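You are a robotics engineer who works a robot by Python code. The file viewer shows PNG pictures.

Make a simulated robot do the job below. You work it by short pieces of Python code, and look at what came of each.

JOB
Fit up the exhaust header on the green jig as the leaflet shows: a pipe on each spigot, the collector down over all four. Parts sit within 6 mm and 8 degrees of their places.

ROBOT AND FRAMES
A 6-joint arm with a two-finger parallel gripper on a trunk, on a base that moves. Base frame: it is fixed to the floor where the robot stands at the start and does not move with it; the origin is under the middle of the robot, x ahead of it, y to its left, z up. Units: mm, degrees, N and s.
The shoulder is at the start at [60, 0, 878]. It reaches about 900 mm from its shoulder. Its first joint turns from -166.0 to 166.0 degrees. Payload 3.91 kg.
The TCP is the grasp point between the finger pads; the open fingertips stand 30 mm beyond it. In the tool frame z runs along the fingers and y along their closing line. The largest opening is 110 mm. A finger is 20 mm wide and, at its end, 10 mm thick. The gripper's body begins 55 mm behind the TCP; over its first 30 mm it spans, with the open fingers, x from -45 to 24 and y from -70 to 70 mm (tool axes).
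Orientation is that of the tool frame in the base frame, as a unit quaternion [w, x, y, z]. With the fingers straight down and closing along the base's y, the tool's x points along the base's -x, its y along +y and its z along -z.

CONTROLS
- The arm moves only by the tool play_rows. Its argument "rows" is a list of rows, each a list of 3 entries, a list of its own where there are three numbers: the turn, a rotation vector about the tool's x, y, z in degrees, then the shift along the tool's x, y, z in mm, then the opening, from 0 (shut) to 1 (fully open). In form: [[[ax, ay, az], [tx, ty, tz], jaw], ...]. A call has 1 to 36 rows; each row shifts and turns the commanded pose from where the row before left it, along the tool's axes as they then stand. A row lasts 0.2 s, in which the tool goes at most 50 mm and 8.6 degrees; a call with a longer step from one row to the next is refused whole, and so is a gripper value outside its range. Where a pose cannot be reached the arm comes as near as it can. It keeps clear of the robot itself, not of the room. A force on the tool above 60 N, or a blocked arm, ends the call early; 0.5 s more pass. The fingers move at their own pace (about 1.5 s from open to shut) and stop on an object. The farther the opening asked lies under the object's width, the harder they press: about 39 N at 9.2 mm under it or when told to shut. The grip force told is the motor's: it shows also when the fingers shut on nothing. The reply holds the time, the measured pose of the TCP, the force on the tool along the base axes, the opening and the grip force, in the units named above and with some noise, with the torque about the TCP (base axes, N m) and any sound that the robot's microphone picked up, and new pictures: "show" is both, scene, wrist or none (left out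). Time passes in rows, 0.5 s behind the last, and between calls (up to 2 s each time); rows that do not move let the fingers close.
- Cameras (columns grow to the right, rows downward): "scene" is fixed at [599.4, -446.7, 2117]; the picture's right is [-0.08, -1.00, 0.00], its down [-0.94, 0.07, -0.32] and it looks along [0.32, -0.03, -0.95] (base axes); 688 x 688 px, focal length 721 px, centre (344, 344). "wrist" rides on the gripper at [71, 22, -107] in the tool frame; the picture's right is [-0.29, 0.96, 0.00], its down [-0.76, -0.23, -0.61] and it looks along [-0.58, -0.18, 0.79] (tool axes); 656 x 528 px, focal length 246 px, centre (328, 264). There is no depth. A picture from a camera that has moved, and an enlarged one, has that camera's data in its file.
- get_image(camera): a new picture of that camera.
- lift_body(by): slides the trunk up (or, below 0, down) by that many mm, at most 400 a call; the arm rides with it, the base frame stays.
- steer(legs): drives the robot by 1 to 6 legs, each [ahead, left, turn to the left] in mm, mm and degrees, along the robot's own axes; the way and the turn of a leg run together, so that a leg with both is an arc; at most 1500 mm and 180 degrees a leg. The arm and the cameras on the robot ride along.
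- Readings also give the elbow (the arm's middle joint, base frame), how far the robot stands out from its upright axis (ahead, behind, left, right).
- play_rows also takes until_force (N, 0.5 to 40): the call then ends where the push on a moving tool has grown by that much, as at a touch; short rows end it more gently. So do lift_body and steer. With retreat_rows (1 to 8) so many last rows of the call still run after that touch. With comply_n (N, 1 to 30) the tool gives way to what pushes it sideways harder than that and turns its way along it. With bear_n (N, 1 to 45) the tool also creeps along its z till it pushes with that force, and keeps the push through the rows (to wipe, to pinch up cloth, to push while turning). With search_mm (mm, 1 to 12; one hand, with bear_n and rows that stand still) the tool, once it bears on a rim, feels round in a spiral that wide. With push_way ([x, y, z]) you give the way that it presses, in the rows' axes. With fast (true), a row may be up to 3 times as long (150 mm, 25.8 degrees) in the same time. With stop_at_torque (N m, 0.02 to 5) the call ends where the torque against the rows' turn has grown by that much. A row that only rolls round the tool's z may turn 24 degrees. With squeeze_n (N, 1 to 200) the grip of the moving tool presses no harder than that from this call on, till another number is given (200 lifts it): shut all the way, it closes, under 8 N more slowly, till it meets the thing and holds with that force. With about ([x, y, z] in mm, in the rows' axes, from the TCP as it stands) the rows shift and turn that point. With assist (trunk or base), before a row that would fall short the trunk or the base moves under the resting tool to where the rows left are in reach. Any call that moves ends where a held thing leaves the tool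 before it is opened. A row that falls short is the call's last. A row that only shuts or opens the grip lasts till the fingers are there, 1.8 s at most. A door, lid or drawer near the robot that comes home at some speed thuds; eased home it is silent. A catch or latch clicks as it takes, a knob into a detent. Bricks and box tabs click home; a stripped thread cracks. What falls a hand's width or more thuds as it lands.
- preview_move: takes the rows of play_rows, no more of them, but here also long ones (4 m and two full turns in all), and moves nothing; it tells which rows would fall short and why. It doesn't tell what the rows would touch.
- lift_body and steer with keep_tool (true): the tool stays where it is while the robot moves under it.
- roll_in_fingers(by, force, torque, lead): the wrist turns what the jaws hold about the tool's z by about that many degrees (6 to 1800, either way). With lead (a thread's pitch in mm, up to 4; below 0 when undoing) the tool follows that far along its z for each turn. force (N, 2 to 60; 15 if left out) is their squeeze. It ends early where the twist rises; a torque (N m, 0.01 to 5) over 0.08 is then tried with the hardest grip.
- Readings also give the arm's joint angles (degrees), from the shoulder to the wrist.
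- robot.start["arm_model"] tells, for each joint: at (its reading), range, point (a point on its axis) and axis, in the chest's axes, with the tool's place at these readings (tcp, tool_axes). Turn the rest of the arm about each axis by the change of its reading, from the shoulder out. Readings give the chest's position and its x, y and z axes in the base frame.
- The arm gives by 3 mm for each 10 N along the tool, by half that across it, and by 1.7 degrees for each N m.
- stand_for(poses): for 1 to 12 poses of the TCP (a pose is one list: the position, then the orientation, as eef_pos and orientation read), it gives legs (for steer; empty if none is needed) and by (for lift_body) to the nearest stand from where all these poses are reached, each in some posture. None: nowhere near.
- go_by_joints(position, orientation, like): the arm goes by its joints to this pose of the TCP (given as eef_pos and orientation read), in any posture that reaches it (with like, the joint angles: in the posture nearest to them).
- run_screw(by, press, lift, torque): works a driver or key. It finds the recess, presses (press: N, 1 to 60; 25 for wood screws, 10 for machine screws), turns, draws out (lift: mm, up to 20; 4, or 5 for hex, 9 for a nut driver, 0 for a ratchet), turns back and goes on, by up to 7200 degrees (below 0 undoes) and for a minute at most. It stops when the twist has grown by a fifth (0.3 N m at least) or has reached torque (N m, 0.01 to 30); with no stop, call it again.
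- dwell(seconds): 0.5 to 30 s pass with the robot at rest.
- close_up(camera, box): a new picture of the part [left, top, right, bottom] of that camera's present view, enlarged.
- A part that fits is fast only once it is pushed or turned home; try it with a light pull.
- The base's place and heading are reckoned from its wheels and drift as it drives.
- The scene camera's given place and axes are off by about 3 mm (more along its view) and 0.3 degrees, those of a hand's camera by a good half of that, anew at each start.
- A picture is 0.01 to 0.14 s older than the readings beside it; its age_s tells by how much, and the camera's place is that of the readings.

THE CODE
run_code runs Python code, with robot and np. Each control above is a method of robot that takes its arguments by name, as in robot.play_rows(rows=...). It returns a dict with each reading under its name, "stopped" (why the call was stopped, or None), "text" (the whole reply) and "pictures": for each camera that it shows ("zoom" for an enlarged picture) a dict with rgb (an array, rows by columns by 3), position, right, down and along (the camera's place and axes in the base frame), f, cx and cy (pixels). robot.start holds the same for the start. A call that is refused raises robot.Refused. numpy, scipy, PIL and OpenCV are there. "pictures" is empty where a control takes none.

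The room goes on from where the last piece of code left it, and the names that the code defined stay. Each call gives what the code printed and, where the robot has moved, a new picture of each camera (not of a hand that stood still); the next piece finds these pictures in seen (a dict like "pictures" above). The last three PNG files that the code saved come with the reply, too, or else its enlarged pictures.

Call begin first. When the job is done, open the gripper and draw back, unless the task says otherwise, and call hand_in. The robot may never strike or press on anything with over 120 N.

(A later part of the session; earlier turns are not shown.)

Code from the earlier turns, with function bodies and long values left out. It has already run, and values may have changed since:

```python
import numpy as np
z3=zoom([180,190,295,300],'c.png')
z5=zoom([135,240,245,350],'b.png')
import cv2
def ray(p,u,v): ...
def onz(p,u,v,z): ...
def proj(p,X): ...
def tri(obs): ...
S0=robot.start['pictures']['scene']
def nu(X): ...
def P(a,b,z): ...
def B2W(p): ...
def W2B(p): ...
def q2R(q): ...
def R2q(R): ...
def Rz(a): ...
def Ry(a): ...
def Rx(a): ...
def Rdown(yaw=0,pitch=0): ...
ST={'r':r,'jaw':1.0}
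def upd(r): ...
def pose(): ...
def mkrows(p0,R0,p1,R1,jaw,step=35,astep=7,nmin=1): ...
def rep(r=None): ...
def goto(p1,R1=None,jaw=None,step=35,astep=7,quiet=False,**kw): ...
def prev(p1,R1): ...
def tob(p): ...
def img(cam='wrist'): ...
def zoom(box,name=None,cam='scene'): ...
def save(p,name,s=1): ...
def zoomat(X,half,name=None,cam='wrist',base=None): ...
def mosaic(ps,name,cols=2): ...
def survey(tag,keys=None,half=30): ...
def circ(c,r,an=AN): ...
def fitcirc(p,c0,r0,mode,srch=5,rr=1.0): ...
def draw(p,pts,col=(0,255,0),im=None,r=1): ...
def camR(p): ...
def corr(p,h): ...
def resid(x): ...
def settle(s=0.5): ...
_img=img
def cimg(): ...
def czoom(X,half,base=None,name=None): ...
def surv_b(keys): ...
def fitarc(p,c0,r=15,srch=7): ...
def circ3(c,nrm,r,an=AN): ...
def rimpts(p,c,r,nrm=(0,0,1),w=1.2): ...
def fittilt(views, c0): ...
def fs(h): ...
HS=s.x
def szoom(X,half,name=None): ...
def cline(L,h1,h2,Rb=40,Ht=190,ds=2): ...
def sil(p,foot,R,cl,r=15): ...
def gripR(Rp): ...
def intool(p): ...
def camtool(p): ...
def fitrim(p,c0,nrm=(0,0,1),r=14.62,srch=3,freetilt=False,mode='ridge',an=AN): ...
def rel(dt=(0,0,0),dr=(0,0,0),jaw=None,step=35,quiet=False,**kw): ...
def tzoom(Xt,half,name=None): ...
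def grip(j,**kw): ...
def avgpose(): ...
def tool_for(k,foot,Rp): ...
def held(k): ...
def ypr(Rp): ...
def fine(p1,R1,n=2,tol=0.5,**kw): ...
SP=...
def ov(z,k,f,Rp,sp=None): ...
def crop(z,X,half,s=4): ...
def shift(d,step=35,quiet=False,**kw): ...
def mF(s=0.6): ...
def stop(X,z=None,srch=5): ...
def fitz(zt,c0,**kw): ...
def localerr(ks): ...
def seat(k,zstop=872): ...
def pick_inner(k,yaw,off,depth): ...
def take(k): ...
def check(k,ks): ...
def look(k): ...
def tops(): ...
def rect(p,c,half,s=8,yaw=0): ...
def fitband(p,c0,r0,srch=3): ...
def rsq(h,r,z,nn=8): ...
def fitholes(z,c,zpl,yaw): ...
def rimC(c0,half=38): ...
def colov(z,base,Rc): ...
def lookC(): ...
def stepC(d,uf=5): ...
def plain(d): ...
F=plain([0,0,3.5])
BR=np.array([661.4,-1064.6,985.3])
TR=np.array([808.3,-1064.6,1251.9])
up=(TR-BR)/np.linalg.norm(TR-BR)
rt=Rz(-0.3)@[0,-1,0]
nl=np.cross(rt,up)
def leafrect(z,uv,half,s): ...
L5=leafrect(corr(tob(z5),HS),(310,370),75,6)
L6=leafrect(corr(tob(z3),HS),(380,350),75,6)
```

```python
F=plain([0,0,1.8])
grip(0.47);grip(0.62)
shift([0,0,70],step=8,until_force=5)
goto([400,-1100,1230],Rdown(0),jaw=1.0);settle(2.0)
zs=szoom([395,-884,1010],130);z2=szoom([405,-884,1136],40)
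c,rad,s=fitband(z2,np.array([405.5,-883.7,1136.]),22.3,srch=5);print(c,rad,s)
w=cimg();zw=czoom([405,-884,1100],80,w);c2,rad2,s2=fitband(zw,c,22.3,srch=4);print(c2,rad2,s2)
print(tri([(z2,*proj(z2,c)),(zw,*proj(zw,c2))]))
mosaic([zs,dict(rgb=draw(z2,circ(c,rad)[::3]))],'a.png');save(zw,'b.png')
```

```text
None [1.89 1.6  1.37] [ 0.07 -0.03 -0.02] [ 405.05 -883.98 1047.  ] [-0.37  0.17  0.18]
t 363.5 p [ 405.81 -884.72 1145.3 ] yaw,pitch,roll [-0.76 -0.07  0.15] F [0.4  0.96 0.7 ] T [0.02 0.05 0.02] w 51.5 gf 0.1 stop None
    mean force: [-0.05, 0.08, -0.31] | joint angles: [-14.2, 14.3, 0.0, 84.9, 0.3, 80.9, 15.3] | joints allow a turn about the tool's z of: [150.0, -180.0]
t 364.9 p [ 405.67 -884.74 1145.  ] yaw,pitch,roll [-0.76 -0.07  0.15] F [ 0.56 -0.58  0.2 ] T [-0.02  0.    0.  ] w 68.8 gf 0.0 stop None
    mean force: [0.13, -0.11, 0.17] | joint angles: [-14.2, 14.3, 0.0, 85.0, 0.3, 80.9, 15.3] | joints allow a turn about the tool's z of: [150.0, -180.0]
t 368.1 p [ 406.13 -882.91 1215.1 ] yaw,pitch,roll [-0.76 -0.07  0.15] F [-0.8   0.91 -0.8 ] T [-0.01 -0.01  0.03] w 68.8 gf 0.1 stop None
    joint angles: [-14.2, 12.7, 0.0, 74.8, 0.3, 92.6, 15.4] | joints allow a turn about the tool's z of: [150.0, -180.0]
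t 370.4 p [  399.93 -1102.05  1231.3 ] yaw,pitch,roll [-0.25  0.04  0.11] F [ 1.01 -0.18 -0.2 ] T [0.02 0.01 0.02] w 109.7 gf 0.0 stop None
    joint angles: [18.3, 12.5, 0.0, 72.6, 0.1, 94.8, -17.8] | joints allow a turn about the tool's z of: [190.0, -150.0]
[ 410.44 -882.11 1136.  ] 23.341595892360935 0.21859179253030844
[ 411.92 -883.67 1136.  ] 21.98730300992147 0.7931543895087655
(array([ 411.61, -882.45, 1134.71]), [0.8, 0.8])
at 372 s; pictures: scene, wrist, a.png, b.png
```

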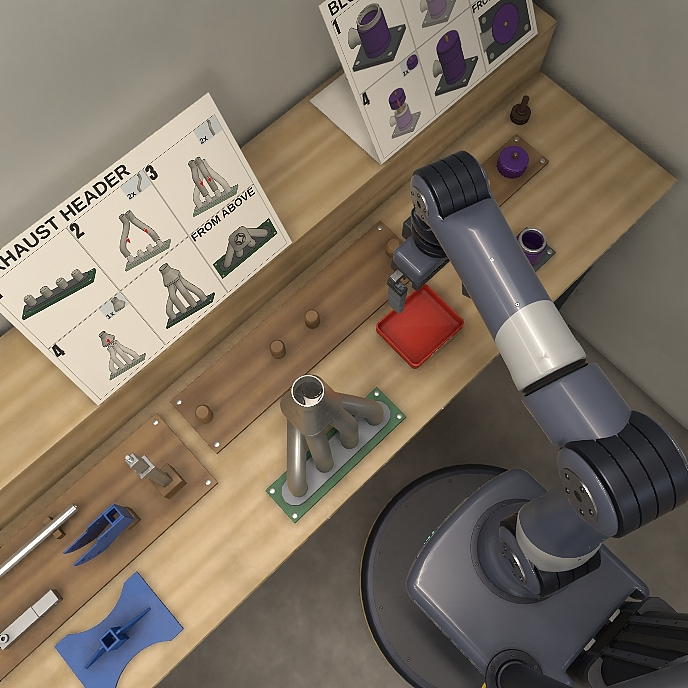

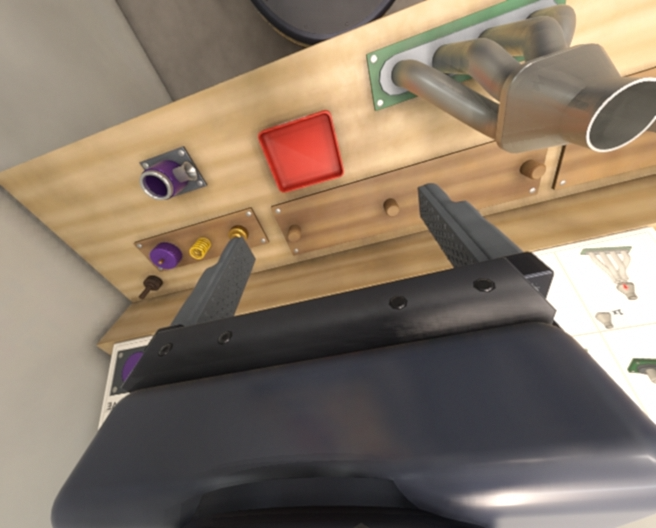

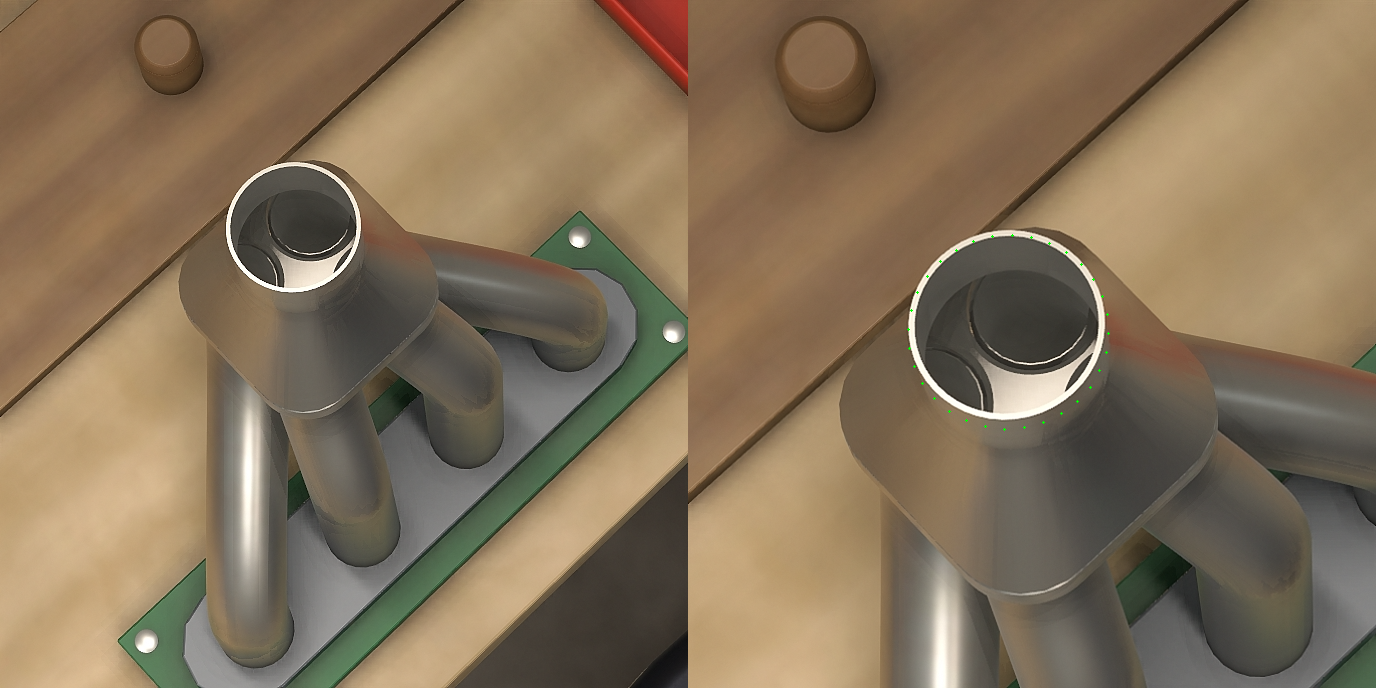

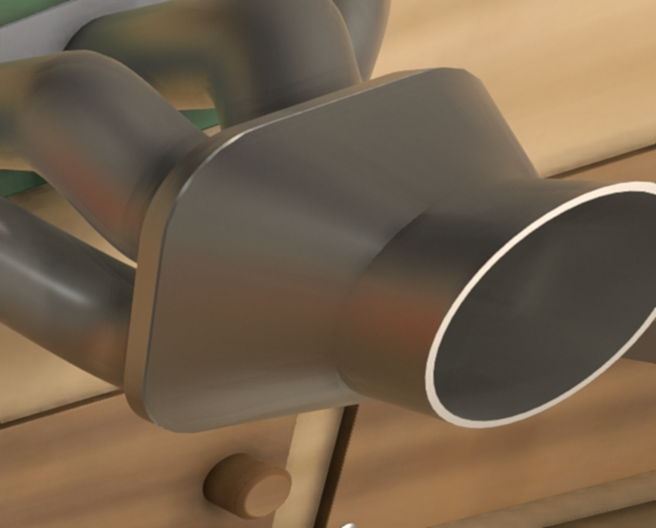

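```python
goto([380,-1180,1130],Rdown(90,25));settle()
wa=cimg();za1=czoom([405,-884,1090],75,wa);za2=czoom([365,-940,880],70,wa)
goto([340,-1130,990],Rdown(90,35),step=20,until_force=5);settle()
wb2=cimg();zb1=czoom([405,-884,1080],75,wb2);zb2=czoom([358,-960,875],45,wb2)
mosaic([za1,za2,zb1,zb2],'a.png')
```

```text
t 375.8 p [  378.77 -1179.06  1128.9 ] yaw,pitch,roll [90.23 25.12  0.09] F [ 1.12 -0.53  0.6 ] T [ 0.02  0.02 -0.01] w 109.7 gf 0.1 stop None
    joint angles: [39.3, 25.1, 0.0, 77.5, 19.2, 93.8, -130.7] | joints allow a turn about the tool's z of: [300.0, -40.0]
t 382.7 p [  340.98 -1132.24   989.6 ] yaw,pitch,roll [90.15 34.93  0.15] F [0.13 0.15 0.4 ] T [0.01 0.01 0.  ] w 109.7 gf 0.0 stop None
    joint angles: [41.0, 32.6, 0.0, 97.5, 26.6, 76.0, -143.3] | joints allow a turn about the tool's z of: [310.0, -20.0]
at 383 s; pictures: scene, wrist, a.png
```

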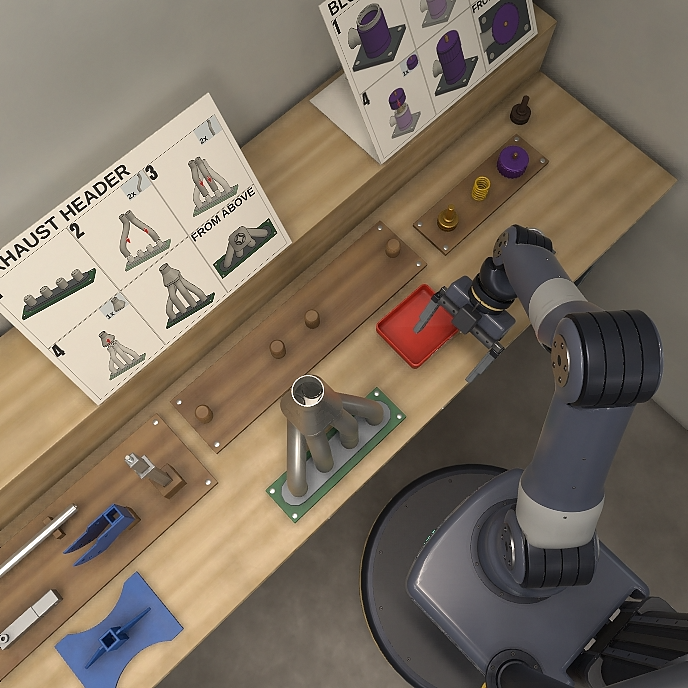

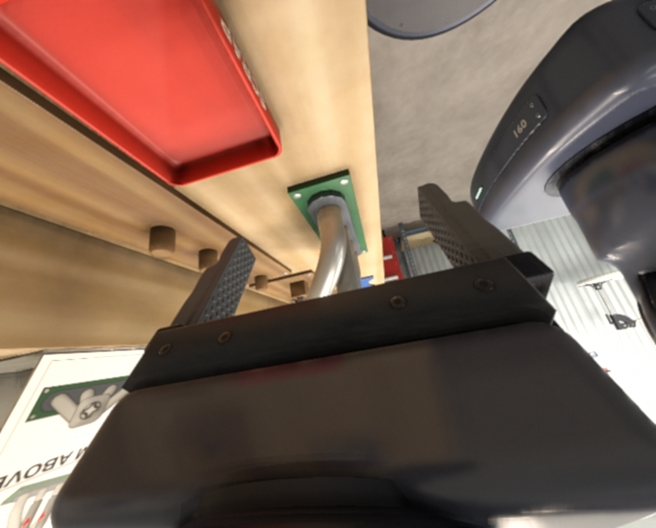

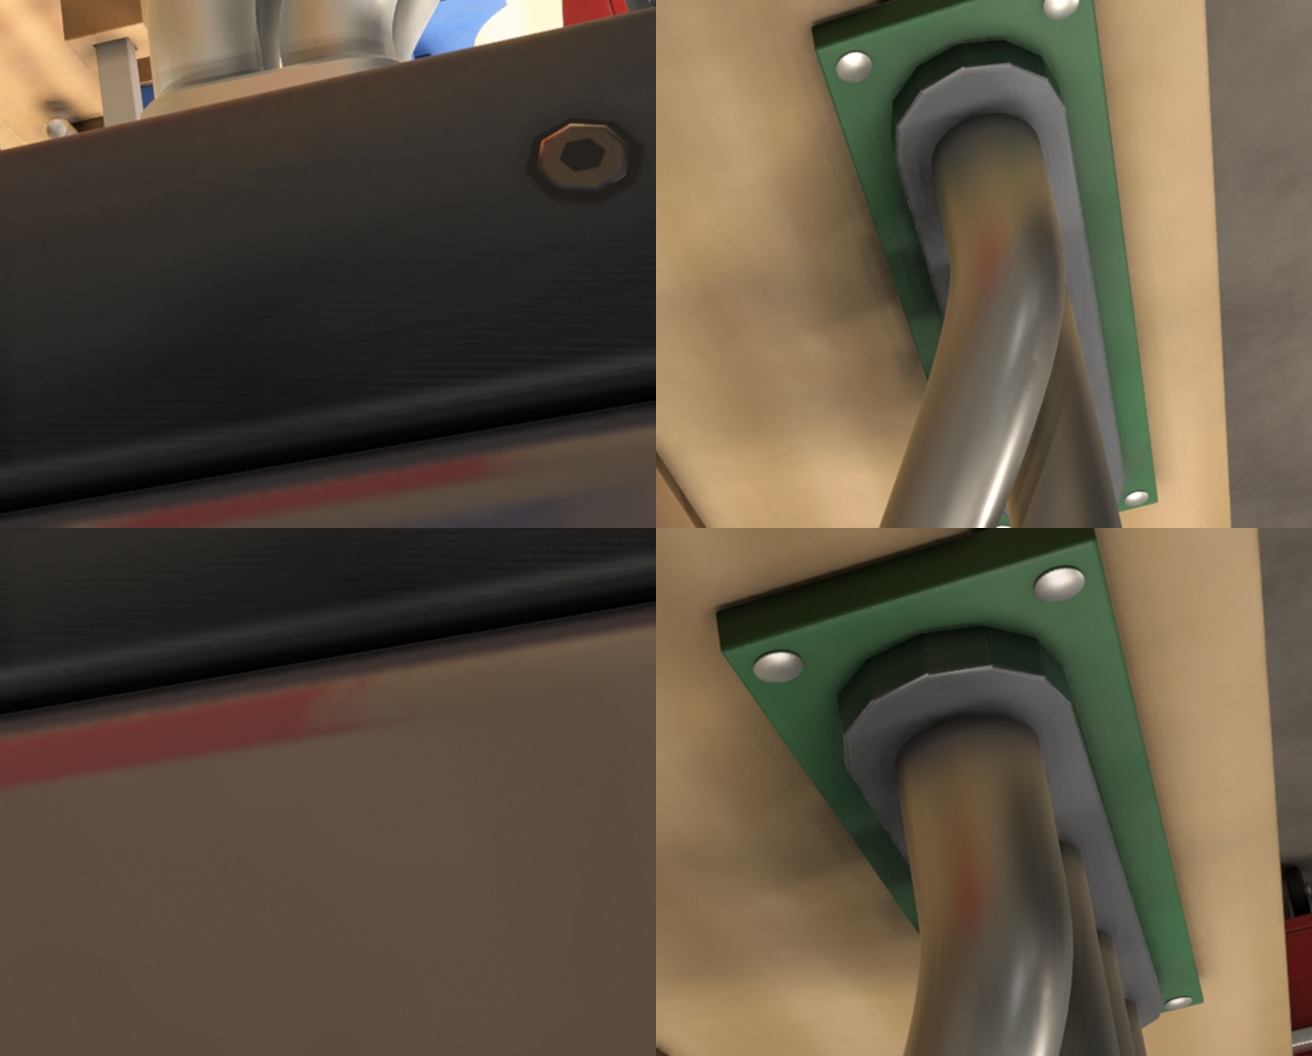

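```python
goto([380,-1180,1130],Rdown(90,25),step=20)
goto([390,-1090,1230],Rdown(90,25));settle()
wa=cimg();za1=czoom([408,-884,1095],70,wa)
zs2=szoom([407,-884,1095],50)
goto([400,-1090,1290],Rdown(90,0));goto([430,-900,1290],Rdown(90,0));settle()
wa=cimg();za2=czoom([408,-884,1095],60,wa)
goto([470,-905,1280],Rdown(0,0));settle()
wa=cimg();za3=czoom([408,-884,1095],60,wa)
ob=[]
for z in (za1,za2,za3,zs2):
    c,rad,s=fitcirc(z,np.array([411.8,-883,1135.]),22.3,'ridge',srch=3,rr=0.5);print(c,rad,s);ob.append((z,*proj(z,c)))
rim,e=tri(ob);print(rim,e)
Rc=Rz(-0.3)@Ry(1.4);base=rim-Rc@[0,0,89.4];print(base)
mosaic([colov(z,base,Rc) for z in (za1,za2,za3,zs2)],'a.png')
```

```text
t 385.2 p [  381.46 -1178.29  1128.4 ] yaw,pitch,roll [89.91 25.17  0.32] F [-0.42  0.6   0.3 ] T [ 0.    0.   -0.02] w 109.7 gf 0.0 stop None
    joint angles: [39.3, 25.6, 0.0, 76.9, 19.3, 94.0, -130.4] | joints allow a turn about the tool's z of: [300.0, -40.0]
t 386.5 p [  389.75 -1091.91  1230.4 ] yaw,pitch,roll [89.87 25.17 -0.2 ] F [0.6  0.42 0.9 ] T [-0.02 -0.05  0.04] w 109.7 gf 0.0 stop None
    joint angles: [28.9, 15.8, 0.0, 72.0, 22.6, 103.5, -115.3] | joints allow a turn about the tool's z of: [280.0, -50.0]
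t 388.4 p [  399.04 -1088.14  1291.2 ] yaw,pitch,roll [89.88 -0.16 -0.46] F [ 1.37 -0.22  0.8 ] T [ 0.03  0.   -0.02] w 109.7 gf 0.1 stop None
    joint angles: [16.3, 12.6, 0.0, 61.9, -0.1, 105.1, -105.9] | joints allow a turn about the tool's z of: [270.0, -60.0]
t 390.4 p [ 430.7  -897.73 1290.5 ] yaw,pitch,roll [90.03 -0.05  0.1 ] F [0.35 0.75 0.9 ] T [0.02 0.01 0.  ] w 109.7 gf 0.0 stop None
    joint angles: [-11.6, 17.0, 0.0, 56.8, 0.0, 106.2, -78.1] | joints allow a turn about the tool's z of: [250.0, -90.0]
t 394.0 p [ 468.04 -906.58 1279.1 ] yaw,pitch,roll [ 0.07 -0.32  0.12] F [0.34 0.89 0.8 ] T [-0.03 -0.02  0.03] w 109.7 gf 0.0 stop None
    joint angles: [-9.4, 22.6, 0.0, 51.6, 0.2, 106.0, 9.7] | joints allow a turn about the tool's z of: [160.0, -180.0]
[ 409.81 -884.5  1135.  ] 21.997463180185793 0.9876127121671994
[ 412.69 -884.25 1135.  ] 22.192096342985273 0.8587421567951449
[ 412.68 -882.74 1135.  ] 22.3159109264947 0.8417220211873834
[ 412.15 -883.08 1135.  ] 22.2045035767835 0.9999960579848306
[ 411.95 -883.17 1134.09] [2.0, 1.1, 0.9, 0.4]
[ 409.76 -883.16 1044.72]
at 394 s; pictures: scene, wrist, a.png
```

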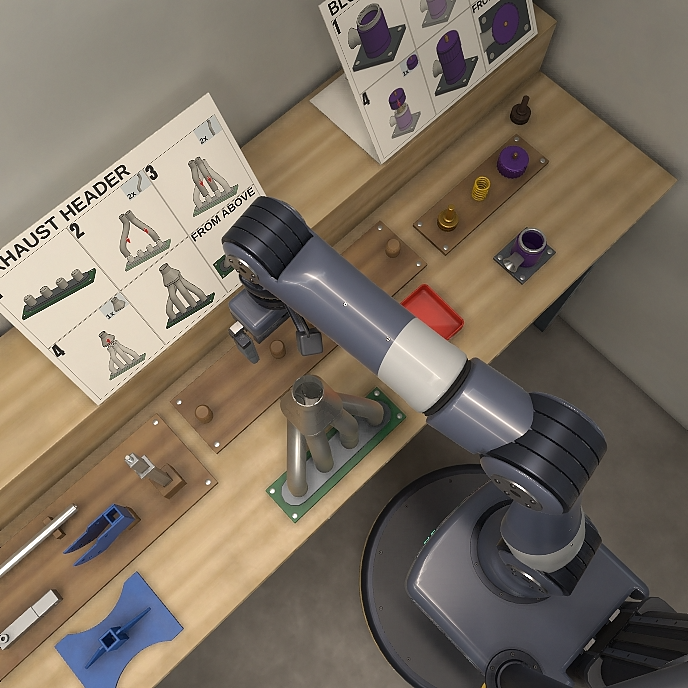

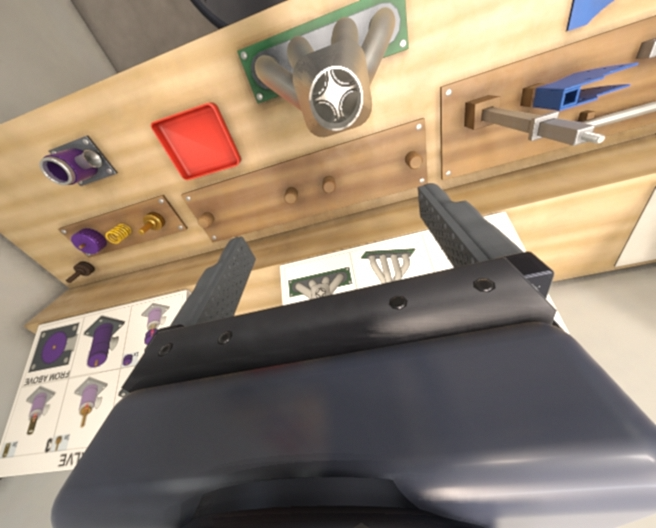

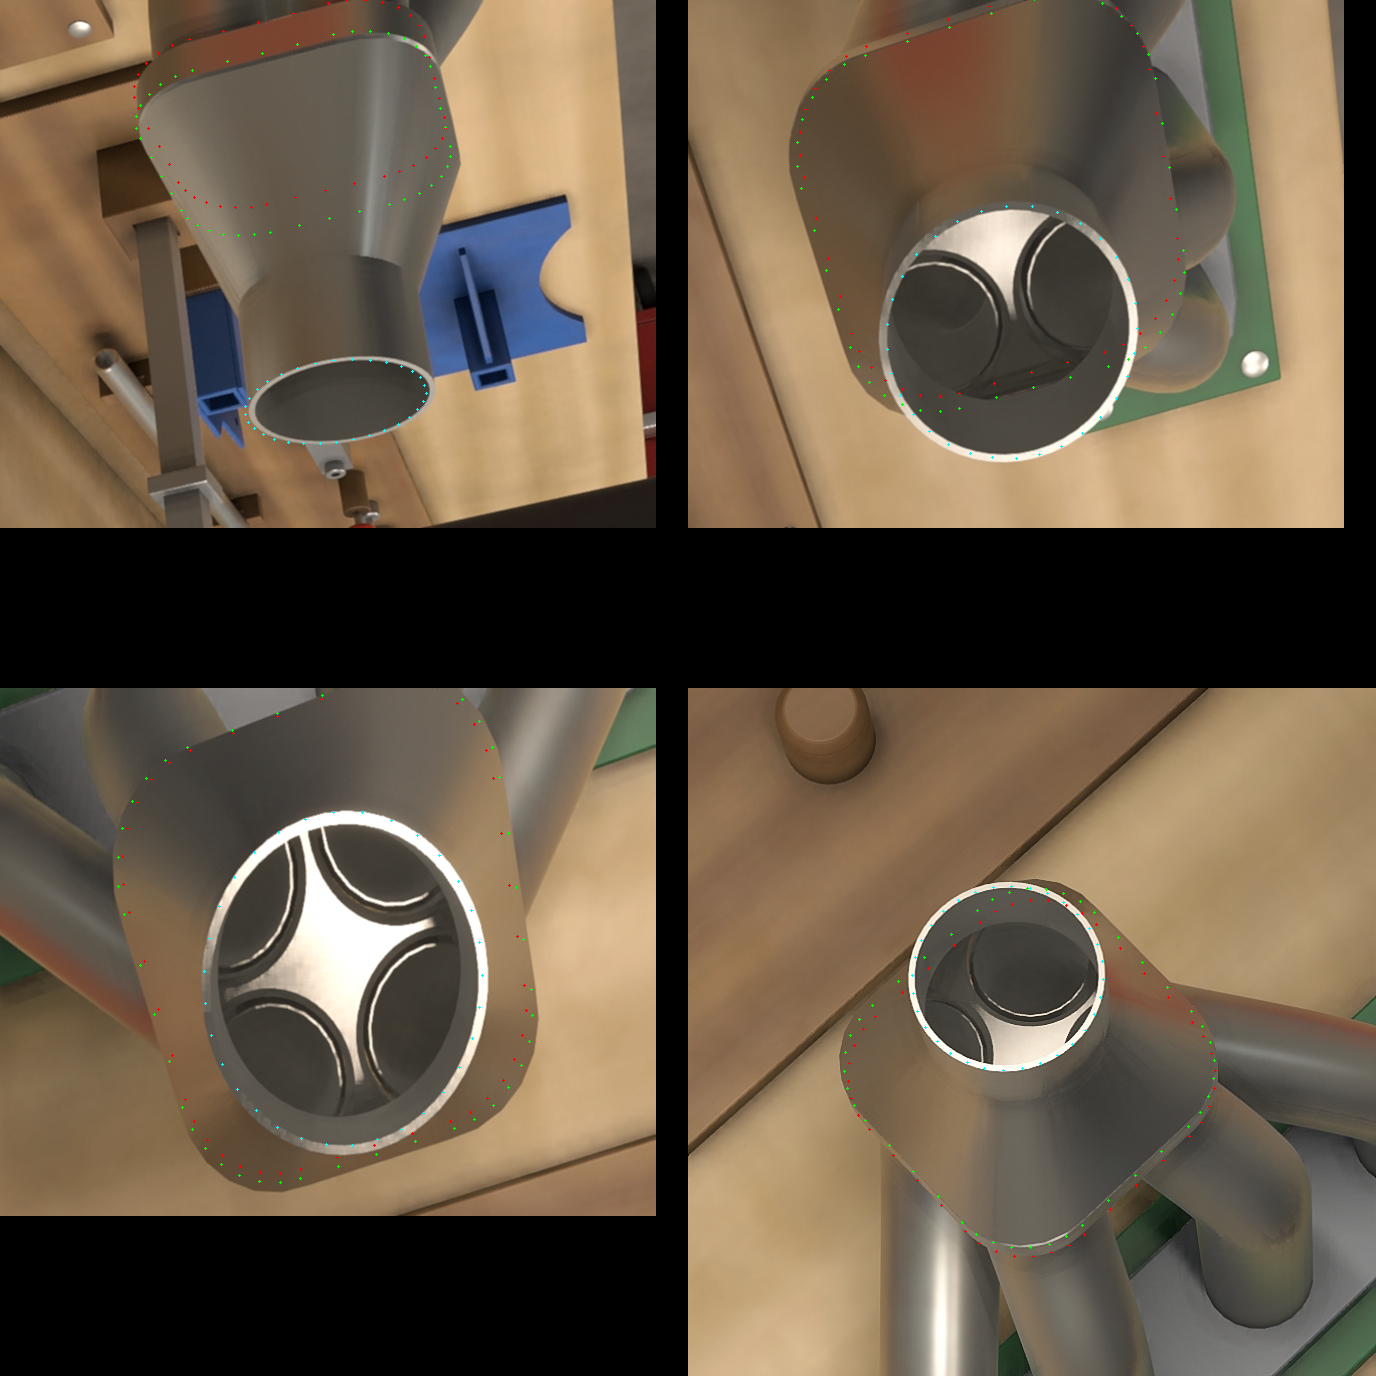

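```python
goto([430,-1080,1290],Rdown(0));goto([250,-1330,1280],Rdown(0))
settle(8)
z=szoom([407,-884,1095],50);c,rad,s=fitcirc(z,np.array([412,-883,1135.]),22.3,'ridge',srch=2,rr=0.5);print('rim',c,s)
for k in SP: pass
now=_img('scene')
d=cv2.absdiff(cv2.GaussianBlur(now['rgb'],(3,3),0),cv2.GaussianBlur(S0['rgb'],(3,3),0))
mosaic([now,dict(rgb=np.clip(d.astype(int)*4,0,255).astype(np.uint8))],'a.png')
save(szoom([385,-884,990],150),'b.png')
```

```text
t 396.7 p [  430.43 -1081.52  1290.2 ] yaw,pitch,roll [-0.25  0.25  0.03] F [ 0.67 -0.29  0.1 ] T [ 0.01  0.01 -0.03] w 109.7 gf 0.0 stop None
    joint angles: [14.2, 17.1, 0.0, 56.8, 0.1, 105.9, -13.7] | joints allow a turn about the tool's z of: [180.0, -150.0]
t 399.5 p [  250.99 -1329.18  1278.7 ] yaw,pitch,roll [-0.04  0.07 -0.15] F [-0.04 -0.36 -0.5 ] T [ 0.02 -0.01 -0.02] w 109.7 gf 0.0 stop None
    joint angles: [57.9, 16.7, 0.0, 59.3, 0.0, 103.8, -57.4] | joints allow a turn about the tool's z of: [230.0, -110.0]
rim [ 412.14 -883.07 1135.  ] 0.9999961101711001
at 408 s; pictures: scene, wrist, a.png, b.png
```

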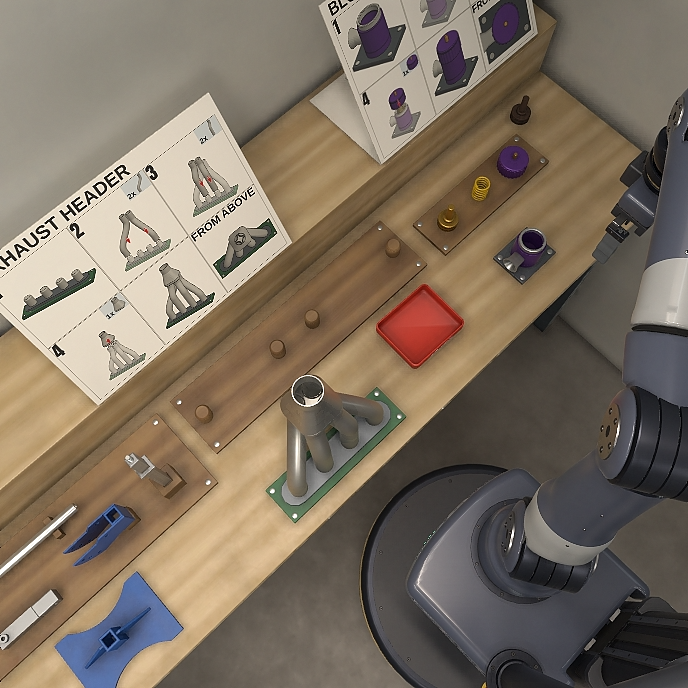

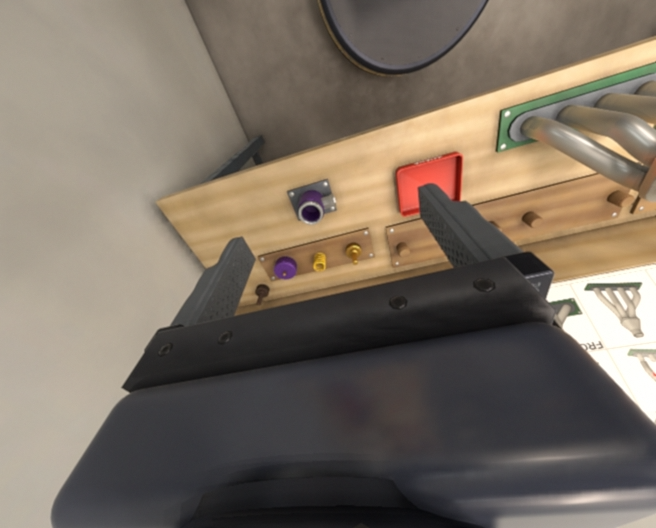

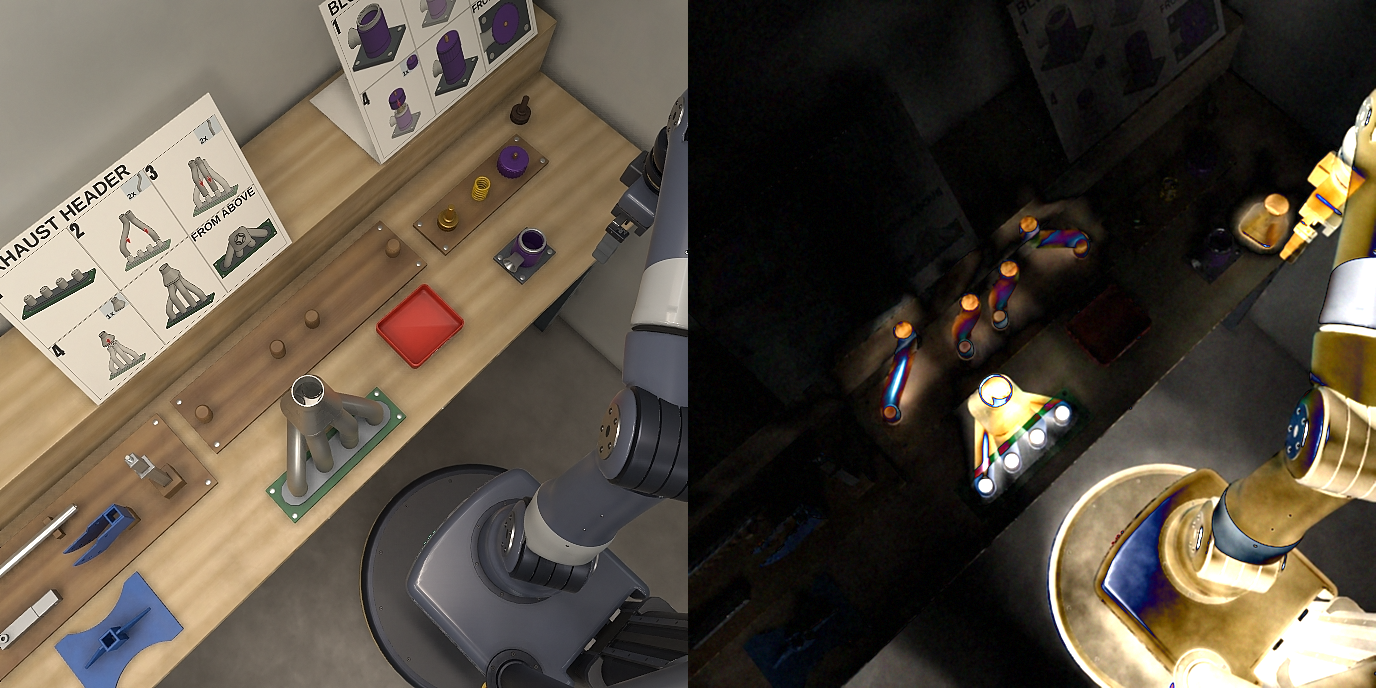

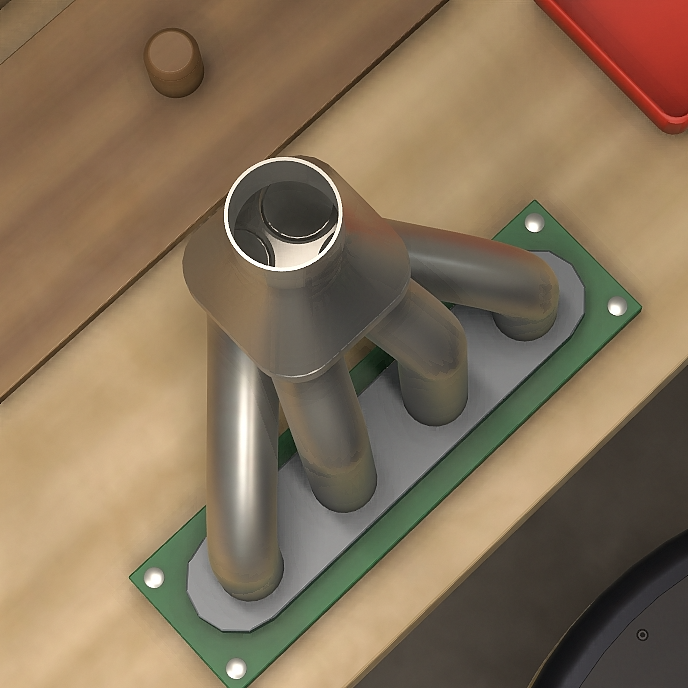

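Request:
hand_in()

```text
Handed in.
```

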